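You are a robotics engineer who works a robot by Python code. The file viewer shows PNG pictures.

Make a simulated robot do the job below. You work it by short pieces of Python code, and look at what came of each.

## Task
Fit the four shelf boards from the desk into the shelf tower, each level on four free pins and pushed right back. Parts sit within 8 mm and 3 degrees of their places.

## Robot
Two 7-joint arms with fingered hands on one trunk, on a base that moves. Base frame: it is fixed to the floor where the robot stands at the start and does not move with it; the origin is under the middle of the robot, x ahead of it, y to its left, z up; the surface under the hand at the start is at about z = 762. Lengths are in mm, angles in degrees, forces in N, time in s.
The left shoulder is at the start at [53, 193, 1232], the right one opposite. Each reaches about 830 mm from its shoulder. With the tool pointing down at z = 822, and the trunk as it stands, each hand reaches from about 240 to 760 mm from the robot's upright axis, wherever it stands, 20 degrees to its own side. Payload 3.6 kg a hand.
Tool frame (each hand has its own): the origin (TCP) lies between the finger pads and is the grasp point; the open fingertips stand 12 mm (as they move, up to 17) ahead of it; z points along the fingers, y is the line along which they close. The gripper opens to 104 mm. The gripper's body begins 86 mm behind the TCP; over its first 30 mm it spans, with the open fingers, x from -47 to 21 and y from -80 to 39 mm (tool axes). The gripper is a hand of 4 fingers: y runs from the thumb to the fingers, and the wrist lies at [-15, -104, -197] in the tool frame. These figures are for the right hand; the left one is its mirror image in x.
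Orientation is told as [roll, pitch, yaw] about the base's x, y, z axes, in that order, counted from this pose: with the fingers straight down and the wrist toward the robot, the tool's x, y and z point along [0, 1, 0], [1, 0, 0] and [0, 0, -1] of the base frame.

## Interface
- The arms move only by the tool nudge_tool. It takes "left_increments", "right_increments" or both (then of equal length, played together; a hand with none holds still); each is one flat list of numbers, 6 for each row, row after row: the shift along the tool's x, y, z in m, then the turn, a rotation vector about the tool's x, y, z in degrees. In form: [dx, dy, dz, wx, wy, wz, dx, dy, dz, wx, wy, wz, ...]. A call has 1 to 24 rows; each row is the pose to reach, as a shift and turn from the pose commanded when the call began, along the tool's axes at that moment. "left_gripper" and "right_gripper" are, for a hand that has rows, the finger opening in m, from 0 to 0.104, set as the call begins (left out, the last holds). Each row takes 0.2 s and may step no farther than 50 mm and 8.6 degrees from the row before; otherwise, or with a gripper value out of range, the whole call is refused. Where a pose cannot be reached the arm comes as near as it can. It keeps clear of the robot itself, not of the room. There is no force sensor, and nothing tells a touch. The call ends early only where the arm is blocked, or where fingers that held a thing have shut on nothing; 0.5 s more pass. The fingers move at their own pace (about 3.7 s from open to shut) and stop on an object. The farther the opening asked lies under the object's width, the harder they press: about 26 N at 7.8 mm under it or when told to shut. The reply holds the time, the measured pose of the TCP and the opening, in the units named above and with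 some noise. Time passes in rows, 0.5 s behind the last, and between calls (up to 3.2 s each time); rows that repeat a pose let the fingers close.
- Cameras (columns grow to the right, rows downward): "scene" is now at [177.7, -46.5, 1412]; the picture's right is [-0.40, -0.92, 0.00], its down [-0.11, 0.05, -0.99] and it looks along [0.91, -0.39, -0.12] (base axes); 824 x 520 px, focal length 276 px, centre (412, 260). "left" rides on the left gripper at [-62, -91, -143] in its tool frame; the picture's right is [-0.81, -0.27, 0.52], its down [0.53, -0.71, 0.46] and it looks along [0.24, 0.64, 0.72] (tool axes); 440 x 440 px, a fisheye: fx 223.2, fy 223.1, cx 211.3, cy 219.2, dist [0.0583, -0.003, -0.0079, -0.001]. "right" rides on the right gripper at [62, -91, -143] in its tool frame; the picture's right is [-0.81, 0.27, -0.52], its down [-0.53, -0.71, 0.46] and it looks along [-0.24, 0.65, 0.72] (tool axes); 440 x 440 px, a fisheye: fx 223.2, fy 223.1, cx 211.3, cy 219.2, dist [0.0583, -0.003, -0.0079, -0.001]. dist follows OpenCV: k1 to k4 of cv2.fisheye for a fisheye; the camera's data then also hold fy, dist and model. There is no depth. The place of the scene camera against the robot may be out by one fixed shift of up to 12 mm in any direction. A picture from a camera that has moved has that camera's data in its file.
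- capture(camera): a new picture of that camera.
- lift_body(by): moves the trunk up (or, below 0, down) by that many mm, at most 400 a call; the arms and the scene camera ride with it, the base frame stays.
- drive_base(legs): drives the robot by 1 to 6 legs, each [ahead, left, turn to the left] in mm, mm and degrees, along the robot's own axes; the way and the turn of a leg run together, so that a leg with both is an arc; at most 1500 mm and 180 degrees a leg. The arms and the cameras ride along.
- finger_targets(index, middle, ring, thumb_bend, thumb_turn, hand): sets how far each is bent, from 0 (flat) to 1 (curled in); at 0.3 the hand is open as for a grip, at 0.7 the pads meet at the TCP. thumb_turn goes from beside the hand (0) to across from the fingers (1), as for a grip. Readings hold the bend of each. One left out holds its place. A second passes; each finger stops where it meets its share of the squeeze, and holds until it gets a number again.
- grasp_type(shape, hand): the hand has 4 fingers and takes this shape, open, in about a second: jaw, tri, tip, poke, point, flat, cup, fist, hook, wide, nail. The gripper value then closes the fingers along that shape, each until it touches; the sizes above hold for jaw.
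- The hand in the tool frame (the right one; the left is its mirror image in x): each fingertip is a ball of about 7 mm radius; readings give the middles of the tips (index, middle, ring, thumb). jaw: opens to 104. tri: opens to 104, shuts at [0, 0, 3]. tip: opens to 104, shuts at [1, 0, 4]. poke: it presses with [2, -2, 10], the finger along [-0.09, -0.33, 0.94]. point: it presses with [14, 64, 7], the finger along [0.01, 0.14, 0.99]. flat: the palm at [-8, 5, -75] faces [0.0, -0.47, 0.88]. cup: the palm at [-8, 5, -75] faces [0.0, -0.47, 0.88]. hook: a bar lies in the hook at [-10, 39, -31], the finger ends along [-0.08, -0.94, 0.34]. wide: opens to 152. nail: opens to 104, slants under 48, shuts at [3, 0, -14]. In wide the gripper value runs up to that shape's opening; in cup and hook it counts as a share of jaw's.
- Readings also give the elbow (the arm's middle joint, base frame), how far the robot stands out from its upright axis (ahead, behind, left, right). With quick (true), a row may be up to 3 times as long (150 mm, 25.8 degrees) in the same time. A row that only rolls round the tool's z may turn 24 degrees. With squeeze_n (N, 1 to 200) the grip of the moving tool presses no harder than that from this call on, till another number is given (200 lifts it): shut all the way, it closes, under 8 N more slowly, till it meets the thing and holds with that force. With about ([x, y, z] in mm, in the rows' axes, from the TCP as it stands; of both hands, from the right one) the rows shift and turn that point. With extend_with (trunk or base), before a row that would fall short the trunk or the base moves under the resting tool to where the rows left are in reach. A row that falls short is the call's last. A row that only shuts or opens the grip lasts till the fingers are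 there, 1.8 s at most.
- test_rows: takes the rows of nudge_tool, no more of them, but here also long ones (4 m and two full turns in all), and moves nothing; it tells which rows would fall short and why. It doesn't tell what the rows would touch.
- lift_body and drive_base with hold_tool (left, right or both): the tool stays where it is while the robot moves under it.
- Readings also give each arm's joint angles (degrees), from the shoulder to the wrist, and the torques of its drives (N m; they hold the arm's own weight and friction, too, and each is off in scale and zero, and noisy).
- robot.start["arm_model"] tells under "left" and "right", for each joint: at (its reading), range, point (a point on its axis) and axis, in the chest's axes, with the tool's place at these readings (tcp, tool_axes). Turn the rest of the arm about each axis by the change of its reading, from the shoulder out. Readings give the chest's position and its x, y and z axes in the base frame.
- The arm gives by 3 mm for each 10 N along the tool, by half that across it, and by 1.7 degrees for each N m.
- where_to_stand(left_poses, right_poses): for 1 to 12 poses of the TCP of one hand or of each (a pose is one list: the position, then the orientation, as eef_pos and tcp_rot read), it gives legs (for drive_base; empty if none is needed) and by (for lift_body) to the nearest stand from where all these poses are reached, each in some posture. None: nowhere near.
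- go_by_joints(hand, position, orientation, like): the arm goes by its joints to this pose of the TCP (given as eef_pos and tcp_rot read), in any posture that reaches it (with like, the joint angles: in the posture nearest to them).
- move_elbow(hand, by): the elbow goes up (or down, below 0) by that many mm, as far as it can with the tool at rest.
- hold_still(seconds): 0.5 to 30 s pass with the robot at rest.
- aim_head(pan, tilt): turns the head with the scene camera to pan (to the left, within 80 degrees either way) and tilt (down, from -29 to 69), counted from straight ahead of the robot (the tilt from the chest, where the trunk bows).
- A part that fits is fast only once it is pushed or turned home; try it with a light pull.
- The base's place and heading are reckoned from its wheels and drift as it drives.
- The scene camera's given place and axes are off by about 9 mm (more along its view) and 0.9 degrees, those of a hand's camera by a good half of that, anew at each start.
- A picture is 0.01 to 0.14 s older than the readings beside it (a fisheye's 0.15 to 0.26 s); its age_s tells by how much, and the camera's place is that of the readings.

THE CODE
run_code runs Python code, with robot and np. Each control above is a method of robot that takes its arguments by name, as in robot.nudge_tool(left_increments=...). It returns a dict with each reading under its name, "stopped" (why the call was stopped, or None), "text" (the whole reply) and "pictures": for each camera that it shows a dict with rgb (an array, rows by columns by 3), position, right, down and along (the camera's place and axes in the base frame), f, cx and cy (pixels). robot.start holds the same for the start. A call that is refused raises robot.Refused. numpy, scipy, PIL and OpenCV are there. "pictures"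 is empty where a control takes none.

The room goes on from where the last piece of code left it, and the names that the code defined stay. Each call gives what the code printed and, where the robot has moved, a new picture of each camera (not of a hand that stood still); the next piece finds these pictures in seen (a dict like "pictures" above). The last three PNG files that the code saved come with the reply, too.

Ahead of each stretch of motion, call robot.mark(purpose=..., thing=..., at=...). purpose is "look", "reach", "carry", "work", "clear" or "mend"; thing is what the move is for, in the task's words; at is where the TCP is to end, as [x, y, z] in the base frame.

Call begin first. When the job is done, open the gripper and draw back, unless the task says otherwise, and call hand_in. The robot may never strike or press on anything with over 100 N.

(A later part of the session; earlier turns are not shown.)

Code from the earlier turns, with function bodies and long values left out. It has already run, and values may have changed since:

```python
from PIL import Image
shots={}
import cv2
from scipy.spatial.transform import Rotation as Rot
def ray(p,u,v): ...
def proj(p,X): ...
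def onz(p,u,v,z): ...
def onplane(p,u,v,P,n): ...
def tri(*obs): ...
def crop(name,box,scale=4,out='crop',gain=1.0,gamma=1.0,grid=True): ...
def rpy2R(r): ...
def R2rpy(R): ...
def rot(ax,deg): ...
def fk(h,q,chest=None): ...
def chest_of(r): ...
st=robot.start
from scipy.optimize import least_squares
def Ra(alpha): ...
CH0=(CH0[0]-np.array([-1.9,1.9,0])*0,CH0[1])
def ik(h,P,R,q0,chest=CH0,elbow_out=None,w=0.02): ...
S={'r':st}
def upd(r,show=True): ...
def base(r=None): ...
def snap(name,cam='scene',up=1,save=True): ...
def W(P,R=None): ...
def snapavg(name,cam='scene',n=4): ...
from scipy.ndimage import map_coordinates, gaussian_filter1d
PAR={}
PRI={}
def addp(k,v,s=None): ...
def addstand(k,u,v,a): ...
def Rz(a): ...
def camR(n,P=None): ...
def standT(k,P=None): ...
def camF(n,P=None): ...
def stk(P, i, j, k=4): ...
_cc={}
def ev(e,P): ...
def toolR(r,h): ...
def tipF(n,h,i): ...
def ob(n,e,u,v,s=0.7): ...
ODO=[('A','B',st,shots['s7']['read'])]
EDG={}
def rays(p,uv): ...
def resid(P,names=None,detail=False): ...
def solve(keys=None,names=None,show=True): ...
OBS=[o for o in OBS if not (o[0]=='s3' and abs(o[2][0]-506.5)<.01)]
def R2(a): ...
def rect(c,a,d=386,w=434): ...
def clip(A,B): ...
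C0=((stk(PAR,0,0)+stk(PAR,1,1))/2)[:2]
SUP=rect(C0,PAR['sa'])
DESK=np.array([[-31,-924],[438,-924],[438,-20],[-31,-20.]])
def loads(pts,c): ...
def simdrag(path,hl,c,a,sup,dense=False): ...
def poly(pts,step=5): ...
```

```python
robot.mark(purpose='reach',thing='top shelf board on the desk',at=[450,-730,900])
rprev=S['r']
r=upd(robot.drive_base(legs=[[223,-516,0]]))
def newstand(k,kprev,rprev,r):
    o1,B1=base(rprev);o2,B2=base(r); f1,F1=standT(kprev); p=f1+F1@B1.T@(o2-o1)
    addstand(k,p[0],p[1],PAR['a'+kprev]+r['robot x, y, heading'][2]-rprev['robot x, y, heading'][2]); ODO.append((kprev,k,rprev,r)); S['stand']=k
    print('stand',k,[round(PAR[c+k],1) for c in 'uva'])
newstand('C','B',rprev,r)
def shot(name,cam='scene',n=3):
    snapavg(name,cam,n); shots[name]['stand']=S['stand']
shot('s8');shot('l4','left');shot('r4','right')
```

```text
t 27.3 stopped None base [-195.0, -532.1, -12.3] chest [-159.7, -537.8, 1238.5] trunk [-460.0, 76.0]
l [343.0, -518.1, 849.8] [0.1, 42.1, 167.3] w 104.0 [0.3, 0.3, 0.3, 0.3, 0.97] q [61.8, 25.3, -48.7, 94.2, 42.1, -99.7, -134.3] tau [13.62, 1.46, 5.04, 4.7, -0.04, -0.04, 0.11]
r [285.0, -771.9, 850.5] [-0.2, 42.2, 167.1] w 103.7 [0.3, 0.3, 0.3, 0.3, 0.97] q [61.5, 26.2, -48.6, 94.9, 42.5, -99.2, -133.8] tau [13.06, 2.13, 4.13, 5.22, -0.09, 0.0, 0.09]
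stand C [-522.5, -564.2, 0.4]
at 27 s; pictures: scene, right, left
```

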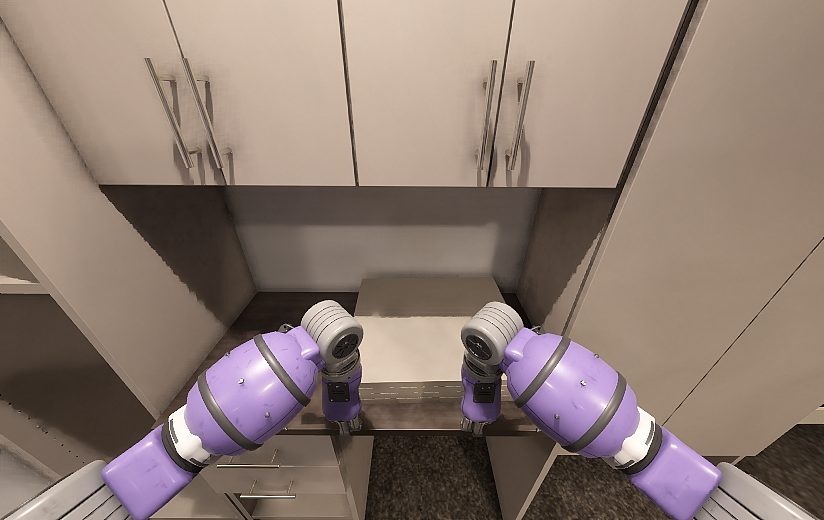

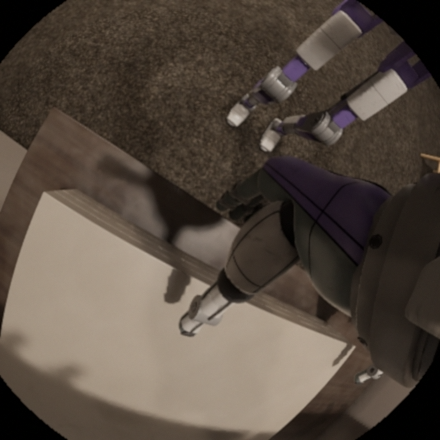

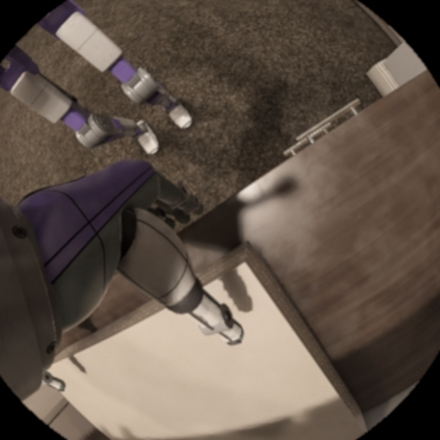

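```python
addp('g1',-245,50);addp('g2',-472,50);addp('g3',-698,50)
PAR['Dw']=438;PAR['zc']=1240;PAR['uc']=0;PAR['z0']=105
LINES={ 'Rin':('0,0,10','0,0,1900'),'Rout':('0,-t,780','0,-t,1220'),'Lin':('0,W,10','0,W,1900'),
 'BL1':('D,W,z0','D,W,z1-tb'),'BL2':('D,W,z1','D,W,z2'),'BR1':('D,0,z0','D,0,z1-tb'),'BR2':('D,0,z1','D,0,z2'),
 'mt':('us,0,z1','us,W,z1'),'mb':('us,0,z1-tb','us,W,z1-tb'),'mback':('D,0,z1','D,W,z1'),
 'ub':('us2,0,z2','us2,W,z2'),'ut':('us2,0,z2+tb','us2,W,z2+tb'),'uback':('D,0,z2','D,W,z2'),
 'fback':('D,0,z0','D,W,z0'),'ff':('uf,0,z0','uf,W,z0'),'ffloor':('uf,0,0','uf,W,0'),
 'df':('ud,-t,zd','ud,vd,zd'),'dl':('ud,-t,zd','Dw,-t,zd'),'dr':('ud,vd,zd','Dw,vd,zd'),'db':('Dw,-t,zd','Dw,vd,zd'),
 'cb':('uc,-t,zc','uc,vd,zc')}
addp('us2',3,10)
STK={'sf':('stk(0,0)','stk(0,1)'),'sl':('stk(0,0)','stk(1,0)'),'sr':('stk(0,1)','stk(1,1)'),'sb':('stk(1,0)','stk(1,1)')}
def boxes(P,nb):
    g=lambda e:ev(e,P)
    B=[(g('0,-t,0'),g('D,0,2200')),(g('0,W,0'),g('D,W+t,2200')),(g('us,0,z1-tb'),g('D,W,z1')),(g('us2,0,z2'),g('D,W,z2+tb')),(g('ud,vd,zd-20'),g('Dw,-t,zd')),(g('uc,vd,zc'),g('Dw,-t,2200')),(g('0,vd-900,0'),g('Dw,vd,2200'))]
    if nb: B.append((g('su+8,sv-bw+12,zd'),g('su+bd,sv,zd+%d*tb'%nb)))
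    return B
def hidden(o,X,B):
    d=X-o; hid=np.zeros(len(X),bool)
    for lo,hi in B:
        t1=(lo+1-o)/d; t2=(hi-1-o)/d; tn=np.minimum(t1,t2).max(1); tf=np.maximum(t1,t2).min(1)
        hid|=(tn<tf)&(tn<0.985)&(tf>0)
    return hid
HM={'right':np.array([[172,325],[190,290],[212,272],[228,235],[208,212],[222,185],[250,170],[270,148],[310,152],[392,185],[440,165],[440,395],[380,385],[345,320],[295,268],[255,305],[220,330],[190,342]]),
    'left':np.array([[0,190],[30,185],[100,158],[150,152],[185,178],[208,200],[205,222],[185,240],[203,280],[235,300],[250,335],[238,350],[195,335],[160,315],[118,275],[100,315],[62,340],[45,395],[0,400]])}
def robotmask(n):
    p=shots[n]; m=np.zeros(p['rgb'].shape[:2],np.uint8)
    if p['cam']!='scene':
        cv2.fillPoly(m,[HM[p['cam']].astype(np.int32)],1)
        yy,xx=np.mgrid[:440,:440]; m[np.hypot(xx-211,yy-219)>250]=1
    c=camR(n); r=p['read']; o,B=base(r); ch=chest_of(r); ch=(B.T@(ch[0]-o),B.T@ch[1])
    for h in ('left','right'):
        if h==p['cam']: continue
        P,R,pts,ax=fk(h,r[h+'_joint angles'],ch); sg=1 if h=='right' else -1
        T=lambda x,y,z:P+R@np.array([sg*x,y,z])
        segs=[(pts[1],pts[3],75),(pts[3],pts[5],78),(pts[5],T(-12,20,-80),52),(T(62,-91,-143),T(62,-91,-143),32),(T(-12,20,-80),T(-10,45,-50),42)]
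        for i,t_ in enumerate(r[h+'_fingertips']): segs.append((T(-10,45,-50) if i<3 else T(0,-30,-70),P+R@np.array(t_),24))
        for a,b,rad in segs:
            for s_ in np.linspace(0,1,12):
                X=a+(b-a)*s_; d=X-c['position']; L=np.linalg.norm(d)
                if L<rad*1.1: continue
                d/=L; e1=np.cross(d,[.1,.2,1]);e1/=np.linalg.norm(e1);e2=np.cross(d,e1); th=np.linspace(0,6.28,16)[:,None]
                uv=proj(c,X+rad*(np.cos(th)*e1+np.sin(th)*e2)); uv=uv[~np.isnan(uv[:,0])]
                if len(uv)>2: cv2.fillConvexPoly(m,cv2.convexHull(np.clip(uv,-5000,5000).astype(np.int32)),1)
    for pg in p.get('masks',[]): cv2.fillPoly(m,[np.array(pg,np.int32)],1)
    return m
def samples(n,a,b,m,P=None,occl=True,step=5):
    P=P or PAR; c=camF(n,P); A,Bb=ev(a,P),ev(b,P); s=np.linspace(0.03,0.97,400)[:,None]; X=A+(Bb-A)*s
    uv=proj(c,X); tg=proj(c,X+(Bb-A)*1e-3)-uv; H,Wd=m.shape
    ok=(uv[:,0]>5)&(uv[:,0]<Wd-6)&(uv[:,1]>5)&(uv[:,1]<H-6)
    if occl: ok&=~hidden(c['position'],X,boxes(P,shots[n].get('nb',4))+shots[n].get('boxes',[]))
    idx=[];last=None
    for i in np.where(ok)[0]:
        if m[int(uv[i,1]),int(uv[i,0])]: continue
        if last is None or np.linalg.norm(uv[i]-last)>=step: idx.append(i); last=uv[i]
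    tg=tg[idx]/np.linalg.norm(tg[idx],axis=1)[:,None]
    return uv[idx],tg
def findedges(n,lines,rng_=3,thr=0.025,sig=1.0):
    m=robotmask(n); g=np.log(shots[n]['rgb'].astype(float).mean(2)+15); out=[]
    for nm,(a,b) in lines.items():
        uv,tg=samples(n,a,b,m); pts=[]
        for p,t in zip(uv,tg):
            nr=np.array([-t[1],t[0]]); s=np.arange(-rng_-3,rng_+3.01,0.25)
            Q=p+s[:,None,None]*nr+np.arange(-2,3)[None,:,None]*t
            pr=map_coordinates(g,[Q[...,1],Q[...,0]],order=1,mode='nearest').mean(1)
            d=np.abs(gaussian_filter1d(pr,3.5,order=1))*4; d[:12]=0; d[-12:]=0; i=d.argmax()
            if d[i]>thr and 12<i<len(s)-13:
                dd=0.5*(d[i-1]-d[i+1])/(d[i-1]-2*d[i]+d[i+1]); pts.append(p+(s[i]+dd*0.25)*nr)
        if len(pts)>=4: out.append(((a,b),np.array(pts),sig))
    return out
def overlay(n,lines,out='ov',scale=2,box=None,gamma=0.7,pts=True,extra=()):
    a=((shots[n]['rgb'].astype(float)/255)**gamma*255).astype('uint8'); x0,y0,x1,y1=box or (0,0,a.shape[1],a.shape[0])
    im=cv2.resize(a[y0:y1,x0:x1],None,fx=scale,fy=scale,interpolation=cv2.INTER_CUBIC); m=robotmask(n)
    T=lambda p:(int(round((p[0]-x0+.5)*scale-.5)),int(round((p[1]-y0+.5)*scale-.5)))
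    for nm,(A,B) in lines.items():
        for p in samples(n,A,B,m,step=3)[0]: cv2.circle(im,T(p),1,(0,255,0),-1)
    if pts:
        for _,uv,_s in EDG.get(n,[]):
            for p in uv: cv2.circle(im,T(p),1,(255,0,0),-1)
    for X in extra:
        p=proj(camF(n),X)[0]
        if not np.isnan(p[0]): cv2.circle(im,T(p),3,(0,255,255),1)
    Image.fromarray(im).save(out+'.png')
for e,u,v in [('stk(1,0)',362,279),('stk(1,1)',492,276.5),('Dw,-t,zd',257,291.5),('uc,-t,zc',99,184),('uc,vd,zc',617,187)]: ob('s8',e,u,v,2)
ob('s7','uc,-t,zc',406.5,158.5,1.5)
ob('l4','stk(0,0)',246,262,1.5);ob('r4','stk(0,1)',43,192,1.5);ob('r4','ud,vd,zd',53,109,1.5)
solve(['uC','vC','aC','uc','zc','Dw'])
overlay('s8',{**LINES,**STK},'c1');overlay('l4',{**LINES,**STK},'c2');overlay('r4',{**LINES,**STK},'c3')
```

```text
cost 40 n 174 uC -515.23±0.99, vC -562.02±2.11, aC 0.18±0.18, uc 143.80±3.41, zc 1223.58±1.93, Dw 441.37±9.58
at 27 s; pictures: c1.png, c2.png, c3.png
```

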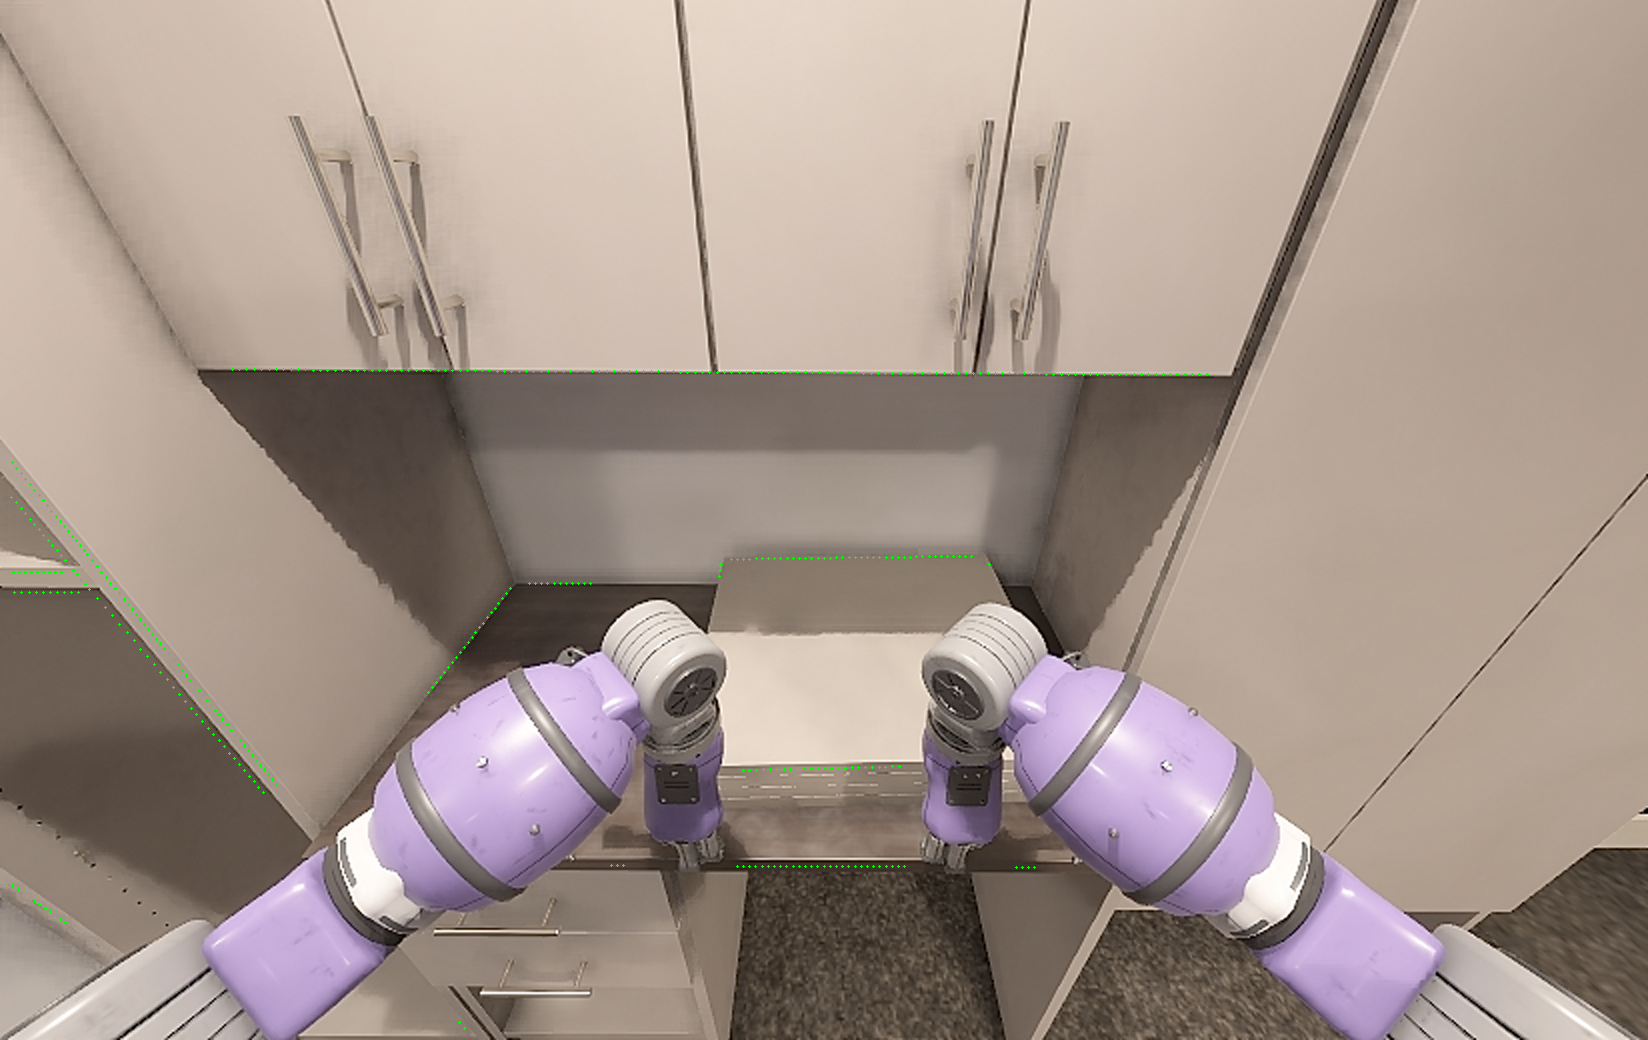

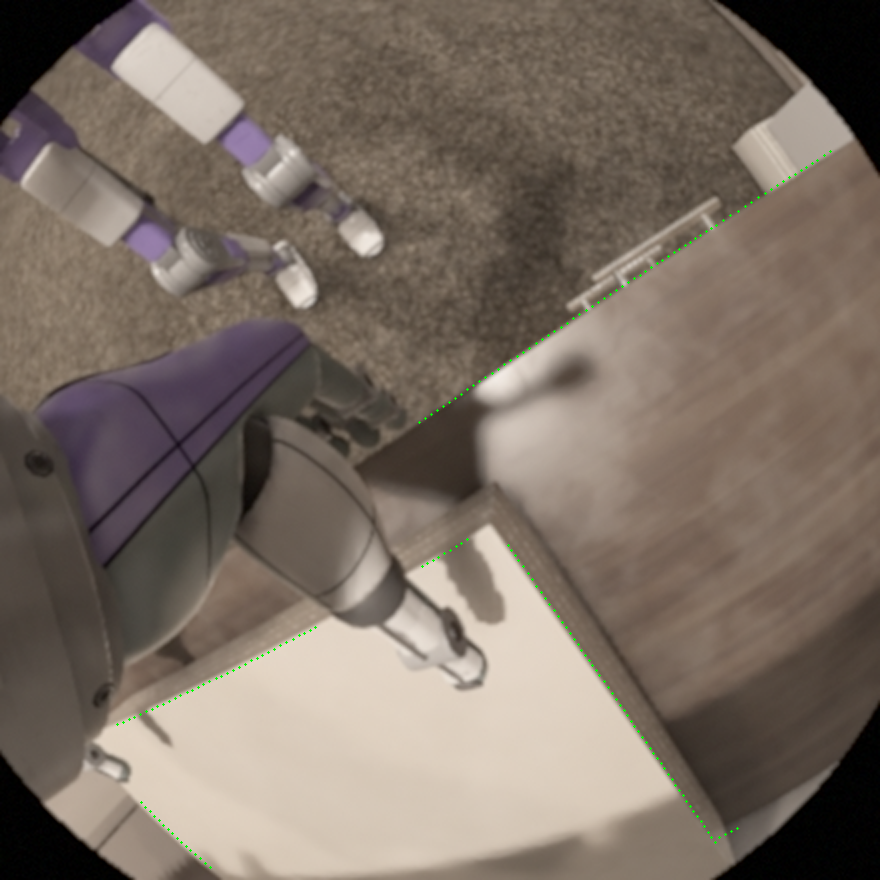

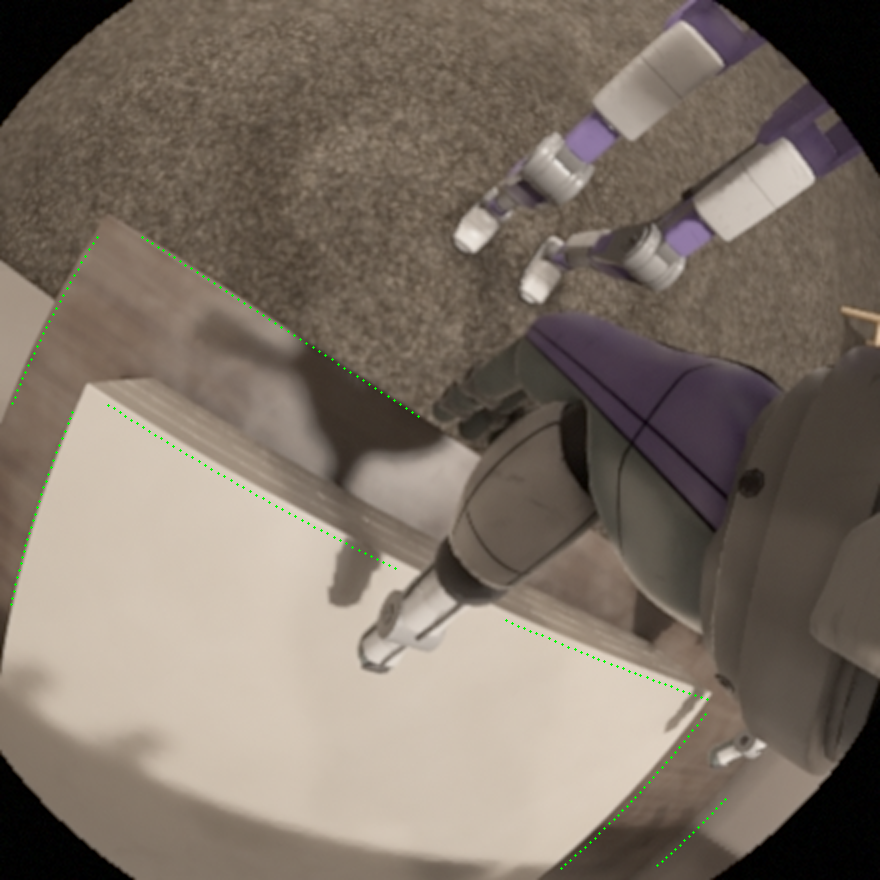

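```python
OBS=[o for o in OBS if not (isinstance(o[1],str) and o[1]=='uc,vd,zc')]
ob('s8','ud,-560,zd',411,429,2)
solve(show=False); OBS.pop()
names=['s0','s1','s2','s3','s7','s8','l1','r1','l2','r2','l3','r3','l4','r4']
import time;t0=time.time()
for it,rg in enumerate((3.5,2.5,1.5)):
    for n in names: EDG[n]=findedges(n,{**LINES,**STK},rg,sig=1.2)
    solve(show=it==2)
print(time.time()-t0)
for d in resid(PAR,detail=True):
    if d[0]=='odo' or (len(d[2])==3 and abs(d[2][0])>0.7): print(d)
overlay('s8',{**LINES,**STK},'c1');overlay('l3',{**LINES,**STK},'c2');overlay('r2',{**LINES,**STK},'c3')
```

```text
cost 180 n 3156 scene_rx -1.00±0.03, scene_tx 6.26±0.55, scene_ry 0.18±0.03, scene_ty 6.28±0.52, scene_rz -0.23±0.02, scene_tz -0.33±0.51, left_rx -0.55±0.05, left_tx 3.19±0.66, left_ry 0.33±0.04, left_ty -1.30±0.51, left_rz 0.01±0.04, left_tz 0.54±1.31, right_rx -0.46±0.06, right_tx 0.33±0.90, right_ry 0.12±0.06, right_ty 3.98±0.66, right_rz 0.20±0.05, right_tz -4.56±1.30, shx -2.15±0.79, shy 5.82±0.62, shz 0.28±1.37, fs -0.02±0.11, W 389.97±0.70, t 18.29±0.21, D 443.70±1.12, us 4.23±0.66, z1 1107.42±1.35, tb 19.72±0.13, z2 1602.65±1.55, z0 150.72±2.31, uf 11.29±0.86, ud -28.80±0.42, vd -930.19±1.03, Dw 438.01±1.20, uc 136.01±1.55, zc 1223.30±1.33, pf 46.83±0.89, pb 392.99±1.59, pl 12.04±0.57, p4 1347.65±1.38, p3 873.95±1.91, p2 622.11±2.74, p1 365.41±3.56, su 24.11±0.50, sv -408.69±0.72, sa 1.80±0.06, bw 436.39±0.61, bd 386.04±1.14, zd 759.80±1.35, uA -447.21±0.59, vA 0.48±0.52, aA 12.47±0.04, uB -748.25±0.69, vB -38.23±0.77, aB 0.02±0.06, uC -516.39±0.67, vC -564.30±0.95, aC 0.27±0.05, g1 -245.00±50.00, g2 -472.00±50.00, g3 -698.00±50.00, us2 3.93±0.91
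30.341248512268066
('s7', ('0,-t,780', '0,-t,1220'), array([0.9, 0.4, 7. ]))
('s7', ('D,0,z0', 'D,W,z0'), array([0.8, 0.1, 4. ]))
('s7', ('uf,0,z0', 'uf,W,z0'), array([-1.1,  0.3, 11. ]))
('l1', ('D,W,z1', 'D,W,z2'), array([1.4, 0.4, 6. ]))
('r1', ('uf,0,0', 'uf,W,0'), array([1.1, 0.1, 7. ]))
('l2', ('D,W,z1', 'D,W,z2'), array([1.7, 0.1, 7. ]))
('l2', ('D,0,z0', 'D,W,z0'), array([0.8, 0.1, 6. ]))
('l2', ('uf,0,z0', 'uf,W,z0'), array([-1.2,  0.1, 10. ]))
('r2', ('uf,0,z0', 'uf,W,z0'), array([-0.8,  0.2, 13. ]))
('r2', ('uf,0,0', 'uf,W,0'), array([ 0.7,  0.2, 13. ]))
('l3', ('D,0,z0', 'D,0,z1-tb'), array([0.8, 0.2, 4. ]))
('l4', ('stk(0,1)', 'stk(1,1)'), array([0.9, 0.1, 8. ]))
('odo', 'AB', array([-0.4, -4.2,  0.2]))
('odo', 'BC', array([ 1.2,  2. , -0.2]))
at 27 s; pictures: c1.png, c2.png, c3.png
```

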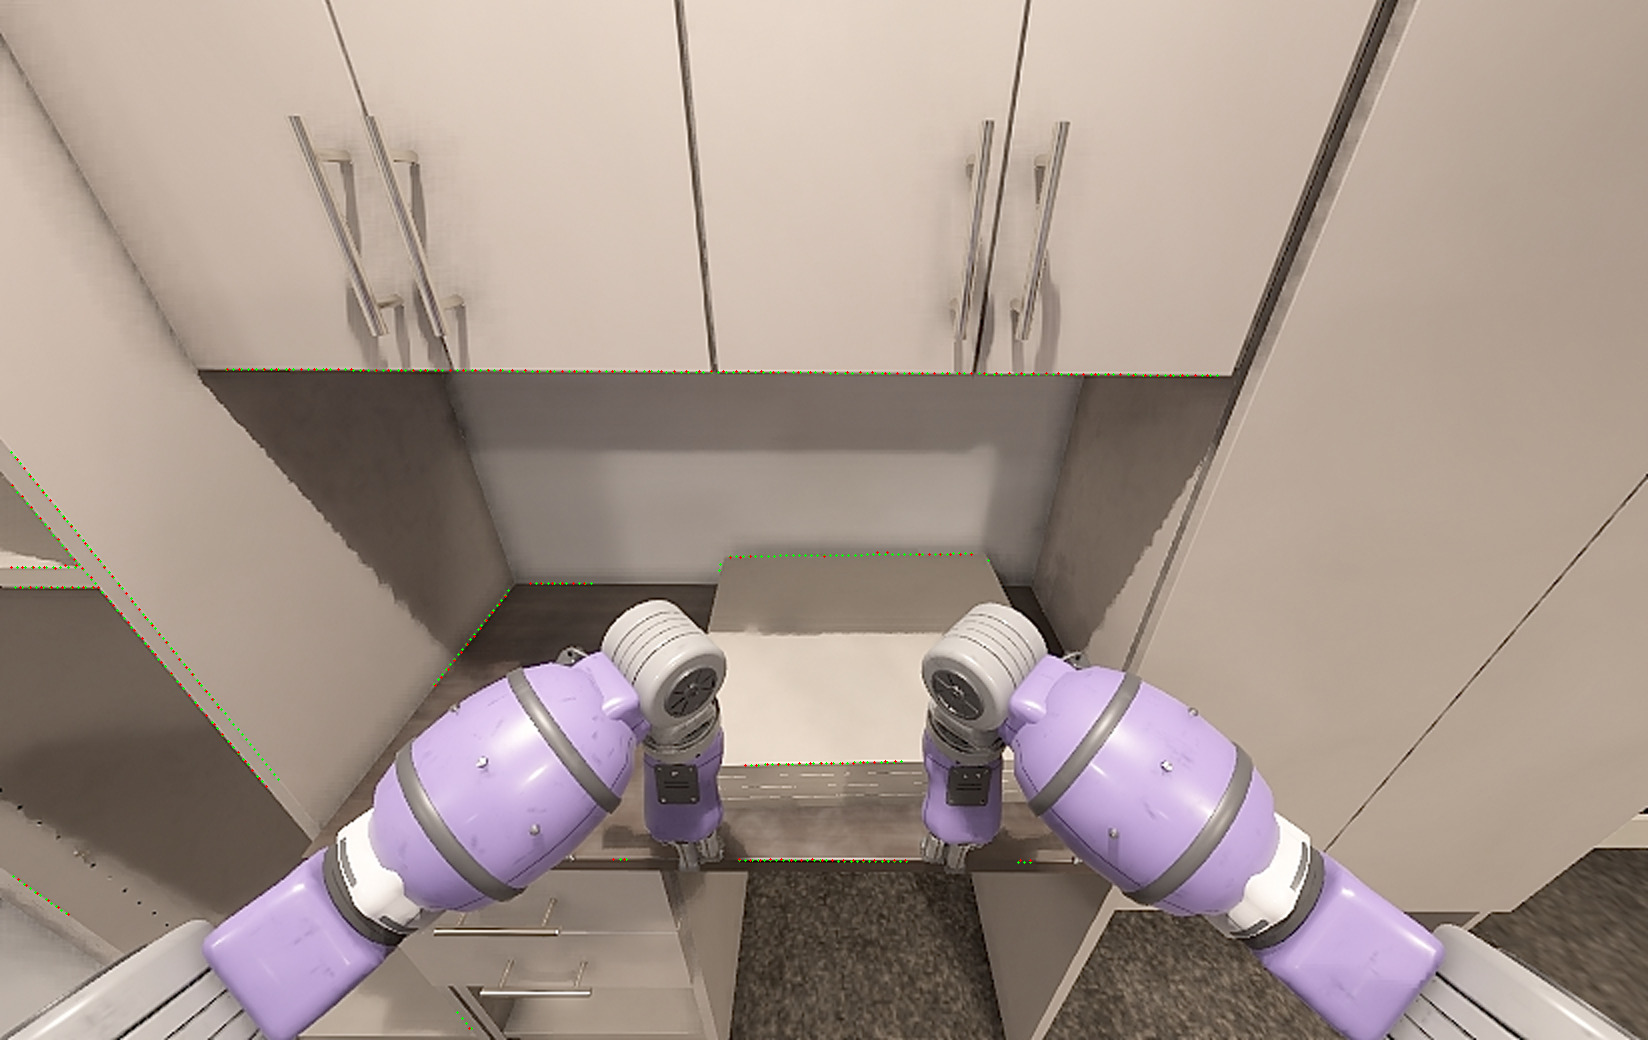

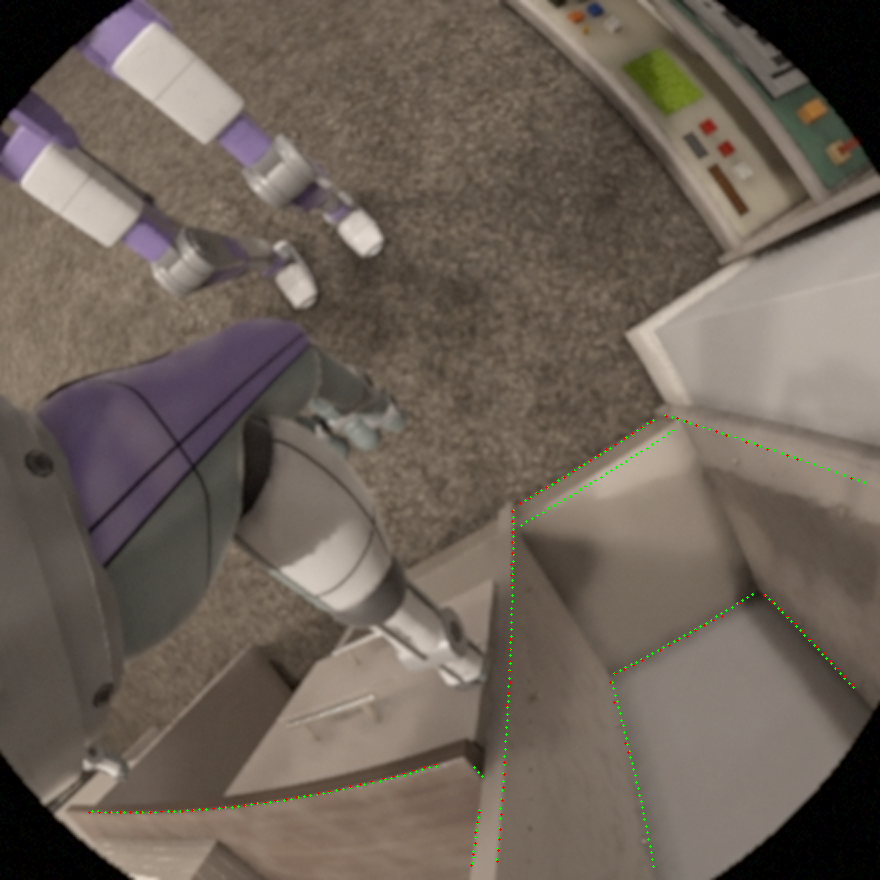

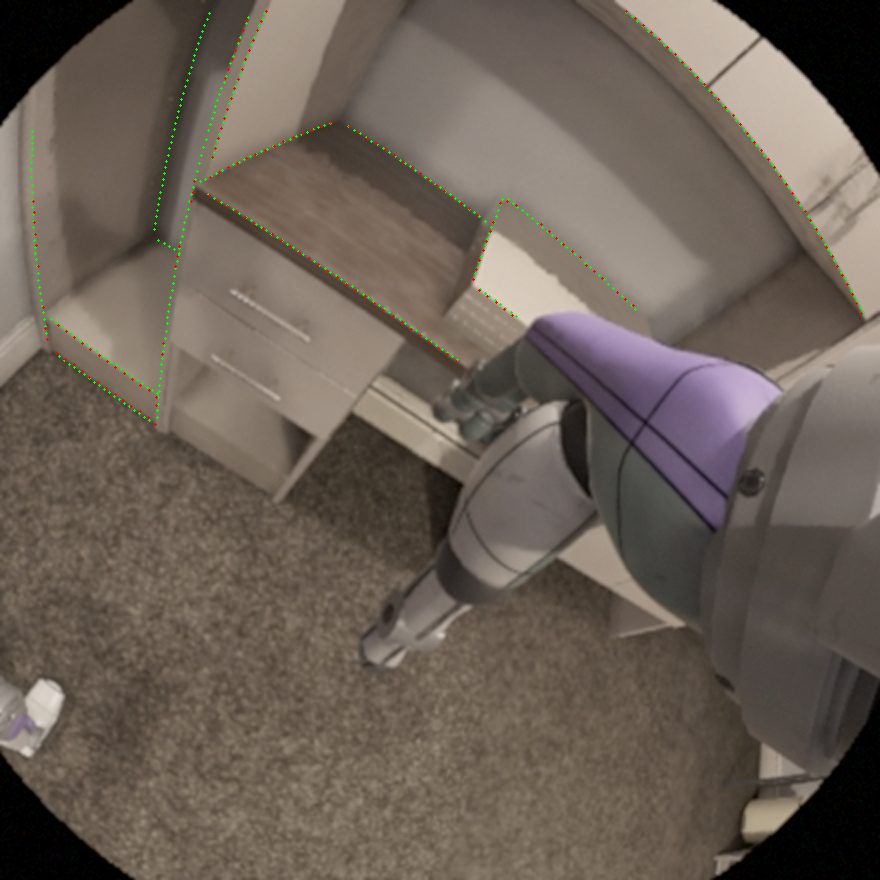

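```python
from scipy.spatial.transform import Slerp
from scipy.interpolate import PchipInterpolator
CMD={h:toolR(S['r'],h) for h in ('left','right')}
LOG=[]
def F2R(P,R=None):
    o,B=standT(S['stand']); p=B.T@(np.array(P,float)-o); return p if R is None else (p,B.T@R)
def R2F(P,R=None):
    o,B=standT(S['stand']); p=o+B@np.array(P,float); return p if R is None else (p,B@R)
def ang(Ra_,Rb): return np.degrees(np.linalg.norm(Rot.from_matrix(Ra_.T@Rb).as_rotvec()))
def spline(start,keys,ns):
    "smooth rows through key poses; ns = rows up to each key"
    t=np.r_[0,np.cumsum(ns)]; K=[start]+list(keys)
    tt=np.arange(1,t[-1]+1)
    Pp=PchipInterpolator(t,np.array([k[0] for k in K]))(tt)
    Rr=Slerp(t,Rot.from_matrix([k[1] for k in K]))(tt).as_matrix()
    return list(zip(Pp,Rr))
def incs(h,rows,start=None,check=True):
    P0,R0_=start or CMD[h]; out=[]; pp,pr=P0,R0_
    for P,R in rows:
        if check: assert np.linalg.norm(P-pp)<49.5 and ang(pr,R)<8.55,('step',h,np.linalg.norm(P-pp),ang(pr,R))
        pp,pr=P,R
        out+=list(R0_.T@(P-P0)/1000)+list(np.degrees(Rot.from_matrix(R0_.T@R).as_rotvec()))
    return [float(x) for x in out]
def status(r=None):
    r=r or S['r']
    print('t',r['t'],'stopped:',r['stopped'],'base',r['robot x, y, heading'],'chest',r['chest position'])
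    for h in ('left','right'):
        p,R=toolR(r,h); e=np.degrees(Rot.from_matrix(R@CMD[h][1].T).as_rotvec())
        print(' ',h[0],'F',R2F(p),'err',p-CMD[h][0],e,'w',r[h+'_width'],r[h+'_bend'],'\n      q',r[h+'_joint angles'],'tau',r[h+'_joint torques'],'\n      tips',r[h+'_fingertips'])
def go(left=None,right=None,show=True,**kw):
    a={}
    if left: a['left_increments']=incs('left',left)
    if right: a['right_increments']=incs('right',right)
    r=upd(robot.nudge_tool(**a,**kw),False); LOG.append(r)
    for h,rows in (('left',left),('right',right)):
        if rows: CMD[h]=rows[-1]
    if r['stopped']: print('STOPPED',r['stopped'])
    extra=[l for l in r['text'].split('\n') if l.split(':')[0] not in r]
    if extra: print(extra)
    if show or r['stopped']: status(r)
    return r
def test(left=None,right=None):
    a={}
    if left: a['left_increments']=incs('left',left,check=False)
    if right: a['right_increments']=incs('right',right,check=False)
    try: print(robot.test_rows(**a)['text'])
    except robot.Refused as e: print('refused',e)
C0=((stk(PAR,0,0)+stk(PAR,1,1))/2)[:2]; print(C0)
TIPM=np.array([-10.3,58.9,4.2])
def pinpose(Q,ztop,dz,alpha=-28,yaw=15):
    R=Rz(yaw)@Ra(alpha); return F2R(np.r_[Q,ztop+7+dz]-R@TIPM,R)
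def pinch(H,ztop,yaw,alpha=-10): return F2R(np.r_[H,ztop-9.5],Rz(yaw)@Ra(alpha))
zt=838.5; Q0=C0+R2(PAR['sa'])@[-50,0]; Q1=np.array([74,-602.]); hl=np.array([-113,182.])
L=[pinch(Q1+R2(1.8)@hl,zt,-30)]*2+[pinch(Q1+R2(a)@hl,zt,-30+a*40/90) for a in np.linspace(10,90,9)]
Rr=[pinpose(Q0,zt,0)]+[pinpose(Q1,zt,0)]*10
test(L,Rr)
for i in (0,1,5,10):
    for h,rows in (('left',L),('right',Rr)):
        q,e=ik(h,*rows[i],S['r'][h+'_joint angles']); print(i,h,rows[i][0],q,round(e,1),fk(h,q,CH0)[2][[3,5]].tolist().__repr__()[:0],fk(h,q,CH0)[2][3],fk(h,q,CH0)[2][5])
```

```text
[ 223.9 -620.7]
every row is in reach
left fingertips at the last pose, as now bent (base frame): [[163.0, -762.0, 771.0], [163.0, -779.0, 770.0], [158.0, -796.0, 770.0], [182.0, -769.0, 887.0]]
right fingertips at the last pose, as now bent (base frame): [[373.0, -714.0, 846.0], [373.0, -697.0, 845.0], [368.0, -680.0, 847.0], [427.0, -706.0, 950.0]]
0 left [472.4 138.4 829. ] [  35.7   51.5  -51.6  115.1   20.5  -42.4 -148.1] 0.0  [ 121.9  422.3 1030.5] [312.7 214.3 966.1]
0 right [715.8 -65.1 899.5] [  81.6    7.8  -51.8   50.3   39.   -68.9 -162.7] 0.0  [ 332.4 -212.4 1090.1] [ 590.9  -82.3 1084.4]
1 left [472.4 138.4 829. ] [  35.7   51.5  -51.6  115.1   20.5  -42.4 -148.1] 0.0  [ 121.9  422.3 1030.5] [312.7 214.3 966.1]
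1 right [616.  -44.4 899.5] [  69.7   17.7  -53.9   85.6   33.3  -82.1 -145.6] 0.0  [ 290.5 -265.4 1040. ] [ 491.1  -61.6 1084.3]
5 left [387.   27.3 829. ] [  36.    30.9  -72.1  122.5  -16.   -77.3 -114.2] 0.0  [131.  328.7 960.7] [211.7  50.8 966.1]
5 right [616.  -44.4 899.5] [  69.7   17.7  -53.9   85.6   33.3  -82.1 -145.6] 0.0  [ 290.5 -265.4 1040. ] [ 491.1  -61.6 1084.3]
10 left [ 407.7 -152.6  829. ] [ 52.5 -13.6 -85.8  77.1 -13.4 -96.4 -87. ] 0.0  [206.4  90.6 978. ] [ 236.6 -197.1  966.1]
10 right [616.  -44.4 899.5] [  69.7   17.7  -53.9   85.6   33.3  -82.1 -145.6] 0.0  [ 290.5 -265.4 1040. ] [ 491.1  -61.6 1084.3]
at 27 s; pictures: scene
```

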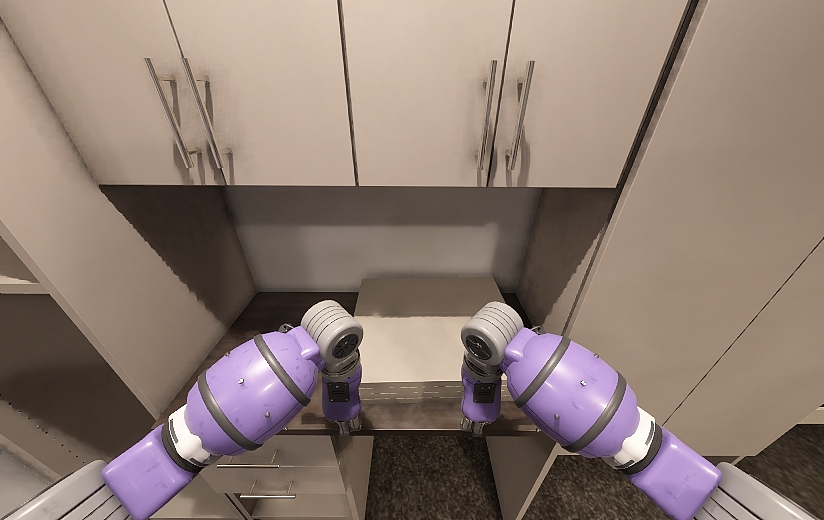

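```python
def mark(purpose,thing,P): robot.mark(purpose=purpose,thing=thing,at=[float(x) for x in W(P).round()])
pr=pinpose(Q0,zt,-5)
mark('reach','top shelf board on the desk',pr[0])
Rr=spline(CMD['right'],[(np.array([535,-120,922.]),Rz(4)@Ra(-42)),pinpose(Q0+[-8,-2],zt,22),pinpose(Q0,zt,3),pr],[3,6,2,2])
lw=pinch(Q1+R2(1.8)@hl,zt,-30)
L=spline(CMD['left'],[lw],[13])
r=go(L,Rr,left_gripper=0.056)
```

```text
t 31.0 stopped: None base [-194.9, -532.3, -12.3] chest [-160.2, -540.4, 1240.4]
  l F [ -45.6 -424.4  828.9] err [-0.9 -0.7 -0.1] [0.3 0.1 0.2] w 55.8 [0.49, 0.48, 0.48, 0.49, 1.0] 
      q [35.0, 50.8, -50.9, 115.2, 20.0, -43.5, -148.4] tau [8.0, 4.98, 5.17, 5.03, -0.29, 0.47, 0.11] 
      tips [[-6.0, 35.3, 4.8], [11.2, 35.0, 4.2], [26.9, 36.1, -0.1], [0.4, -35.7, 3.4]]
  r F [ 198.8 -626.1  899.6] err [-0.9 -0.1  5.1] [ 0.   0.2 -0.4] w 101.6 [0.32, 0.31, 0.3, 0.3, 0.97] 
      q [84.0, 9.2, -58.5, 49.8, 44.6, -66.7, -160.4] tau [10.7, 1.01, 1.61, 1.4, 0.26, -0.52, 0.03] 
      tips [[5.9, 56.8, 2.7], [-11.3, 58.0, 3.5], [-27.4, 60.7, 0.8], [0.1, -59.0, 2.1]]
at 31 s; pictures: scene, right, left
```

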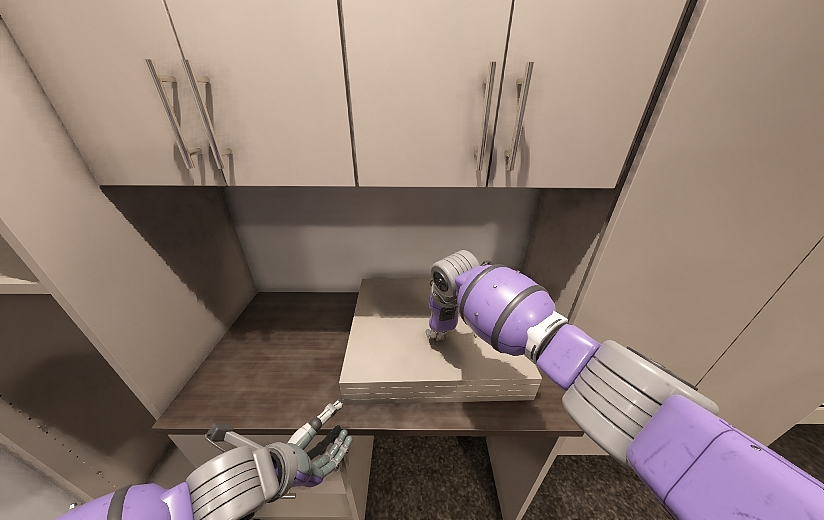

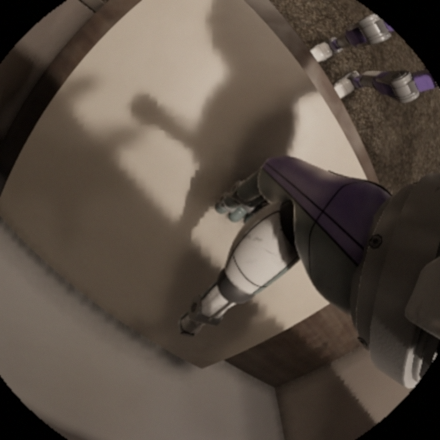

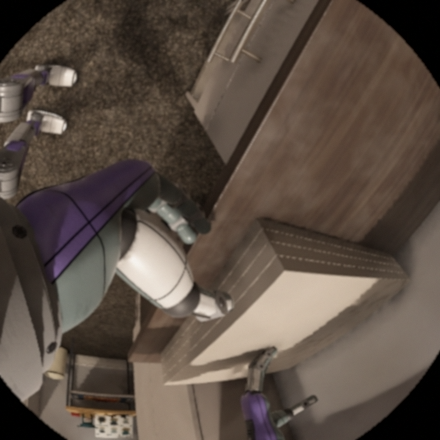

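```python
def chR(r):
    o,B=base(r); ch=chest_of(r); return (B.T@(ch[0]-o),B.T@ch[1])
def gbasis(h,r):
    P,R,pts,ax=fk(h,r[h+'_joint angles'],chR(r)); sg=1 if h=='right' else -1
    ms=[(pts[3],3),(pts[5],5),(pts[6],6),(P+R@np.array([-12*sg,-10,-100]),7),((pts[3]+pts[5])/2*0+pts[4],4)]
    A=np.zeros((7,len(ms)))
    for k,(x,n) in enumerate(ms):
        for i in range(n): A[i,k]=ax[i]@np.cross((x-pts[i])/1000,[0,0,9.81])
    return A
FREE=[(h,r_) for h in ('left','right') for r_ in (st,shots['s6']['read'],shots['s7']['read'],shots['s8']['read'])]+[('left',S['r'])]
def fitg():
    global GM,GZ
    A=[];b=[]
    for h,r_ in FREE:
        Z=np.zeros((7,14)); Z[:,(0 if h=='left' else 7):(7 if h=='left' else 14)]=np.eye(7)
        w=1/np.array([.4,.4,.3,.3,.06,.06,.06]); A.append(np.c_[gbasis(h,r_),Z]*w[:,None]); b.append(np.array(r_[h+'_joint torques'])*w)
    A.append(np.c_[np.zeros((14,5)),np.diag(np.tile(w,2))]); b.append(np.zeros(14))
    x=np.linalg.lstsq(np.vstack(A),np.concatenate(b),rcond=None)[0]; GM=x[:5]; GZ={'left':x[5:12],'right':x[12:]}
    print(GM.round(2).tolist(),'rms',np.std(np.vstack(A)@x-np.concatenate(b)).round(2))
fitg()
def wrench(h,r=None,at=(0,0,0),moment=False):
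    r=r or S['r']; P,R,pts,ax=fk(h,r[h+'_joint angles'],chR(r)); x=P+R@np.array(at,float)
    tau=np.array(r[h+'_joint torques'])-gbasis(h,r)@GM-GZ[h]
    J=-np.c_[np.cross(ax,(x-pts)/1000),ax]; w=1/np.array([.4,.4,.3,.3,.06,.06,.06])
    reg=np.diag([1/30]*3+([1/1.5]*3 if moment else [1/0.05]*3))
    f=np.linalg.lstsq(np.vstack([J*w[:,None],reg]),np.r_[tau*w,np.zeros(6)],rcond=None)[0]
    return f.round(2)   # what the world puts on the hand
print(wrench('right',at=TIPM),wrench('left'))
shot('s9');shot('l5','left');shot('r5','right')
pr=pinpose(Q1,zt,-9); mark('work','pull the top shelf board out',pr[0])
Qm=Q0+(Q1-Q0)*0.3
r=go(None,spline(CMD['right'],[pinpose(Q0,zt,-10),pinpose(Qm,zt,-10)],[1,3]))
print(wrench('right',at=TIPM))
```

```text
[1.62, 0.11, 1.18, 0.29, 1.55] rms 1.23
[-1.2 -0.6 12.7  0.  -0.  -0. ] [-1.5  0.8  1.  -0.  -0.  -0. ]
t 32.3 stopped: None base [-194.9, -532.3, -12.3] chest [-160.0, -540.7, 1240.4]
  l F [ -45.3 -424.6  828.9] err [-0.6 -1.  -0.1] [0.3 0.1 0.2] w 55.8 [0.49, 0.48, 0.48, 0.49, 1.0] 
      q [35.0, 50.8, -50.8, 115.2, 20.0, -43.5, -148.4] tau [7.97, 5.41, 5.13, 5.0, -0.33, 0.42, 0.1] 
      tips [[-6.0, 35.3, 4.8], [11.2, 35.0, 4.2], [26.9, 36.1, -0.1], [0.4, -35.7, 3.4]]
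  r F [ 174.8 -620.1  898.4] err [ 5.1 -0.2  8.9] [ 0.1 -0.8  0.1] w 101.0 [0.33, 0.32, 0.31, 0.3, 0.97] 
      q [80.4, 13.5, -59.4, 62.1, 41.8, -69.7, -154.1] tau [4.24, -1.96, -0.29, 0.82, 1.85, -1.81, 0.2] 
      tips [[6.4, 55.8, 3.1], [-10.1, 56.5, 5.1], [-27.8, 59.1, 0.7], [0.1, -59.0, 2.1]]
[ 5.  -2.7 18.1  0.  -0.   0. ]
at 32 s; pictures: scene, right
```

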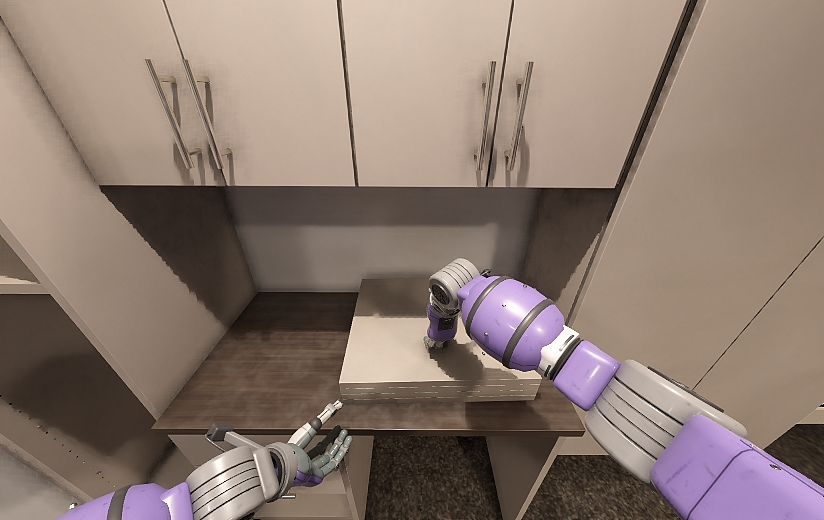

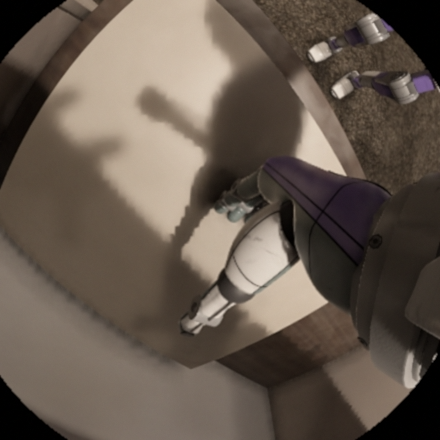

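```python
shot('s10');shot('l6','left');shot('r6','right')
print(wrench('right',at=TIPM,moment=True))
crop('l6',(200,320,340,440),8,'c1',gamma=0.7)
crop('s10',(250,380,380,510),8,'c2',gamma=0.7)
crop('r6',(190,160,300,260),8,'c3',gamma=0.6)
```

```text
[-2.3 -7.  19.5  1.1 -1.6  0.4]
at 32 s; pictures: c1.png, c2.png, c3.png
```

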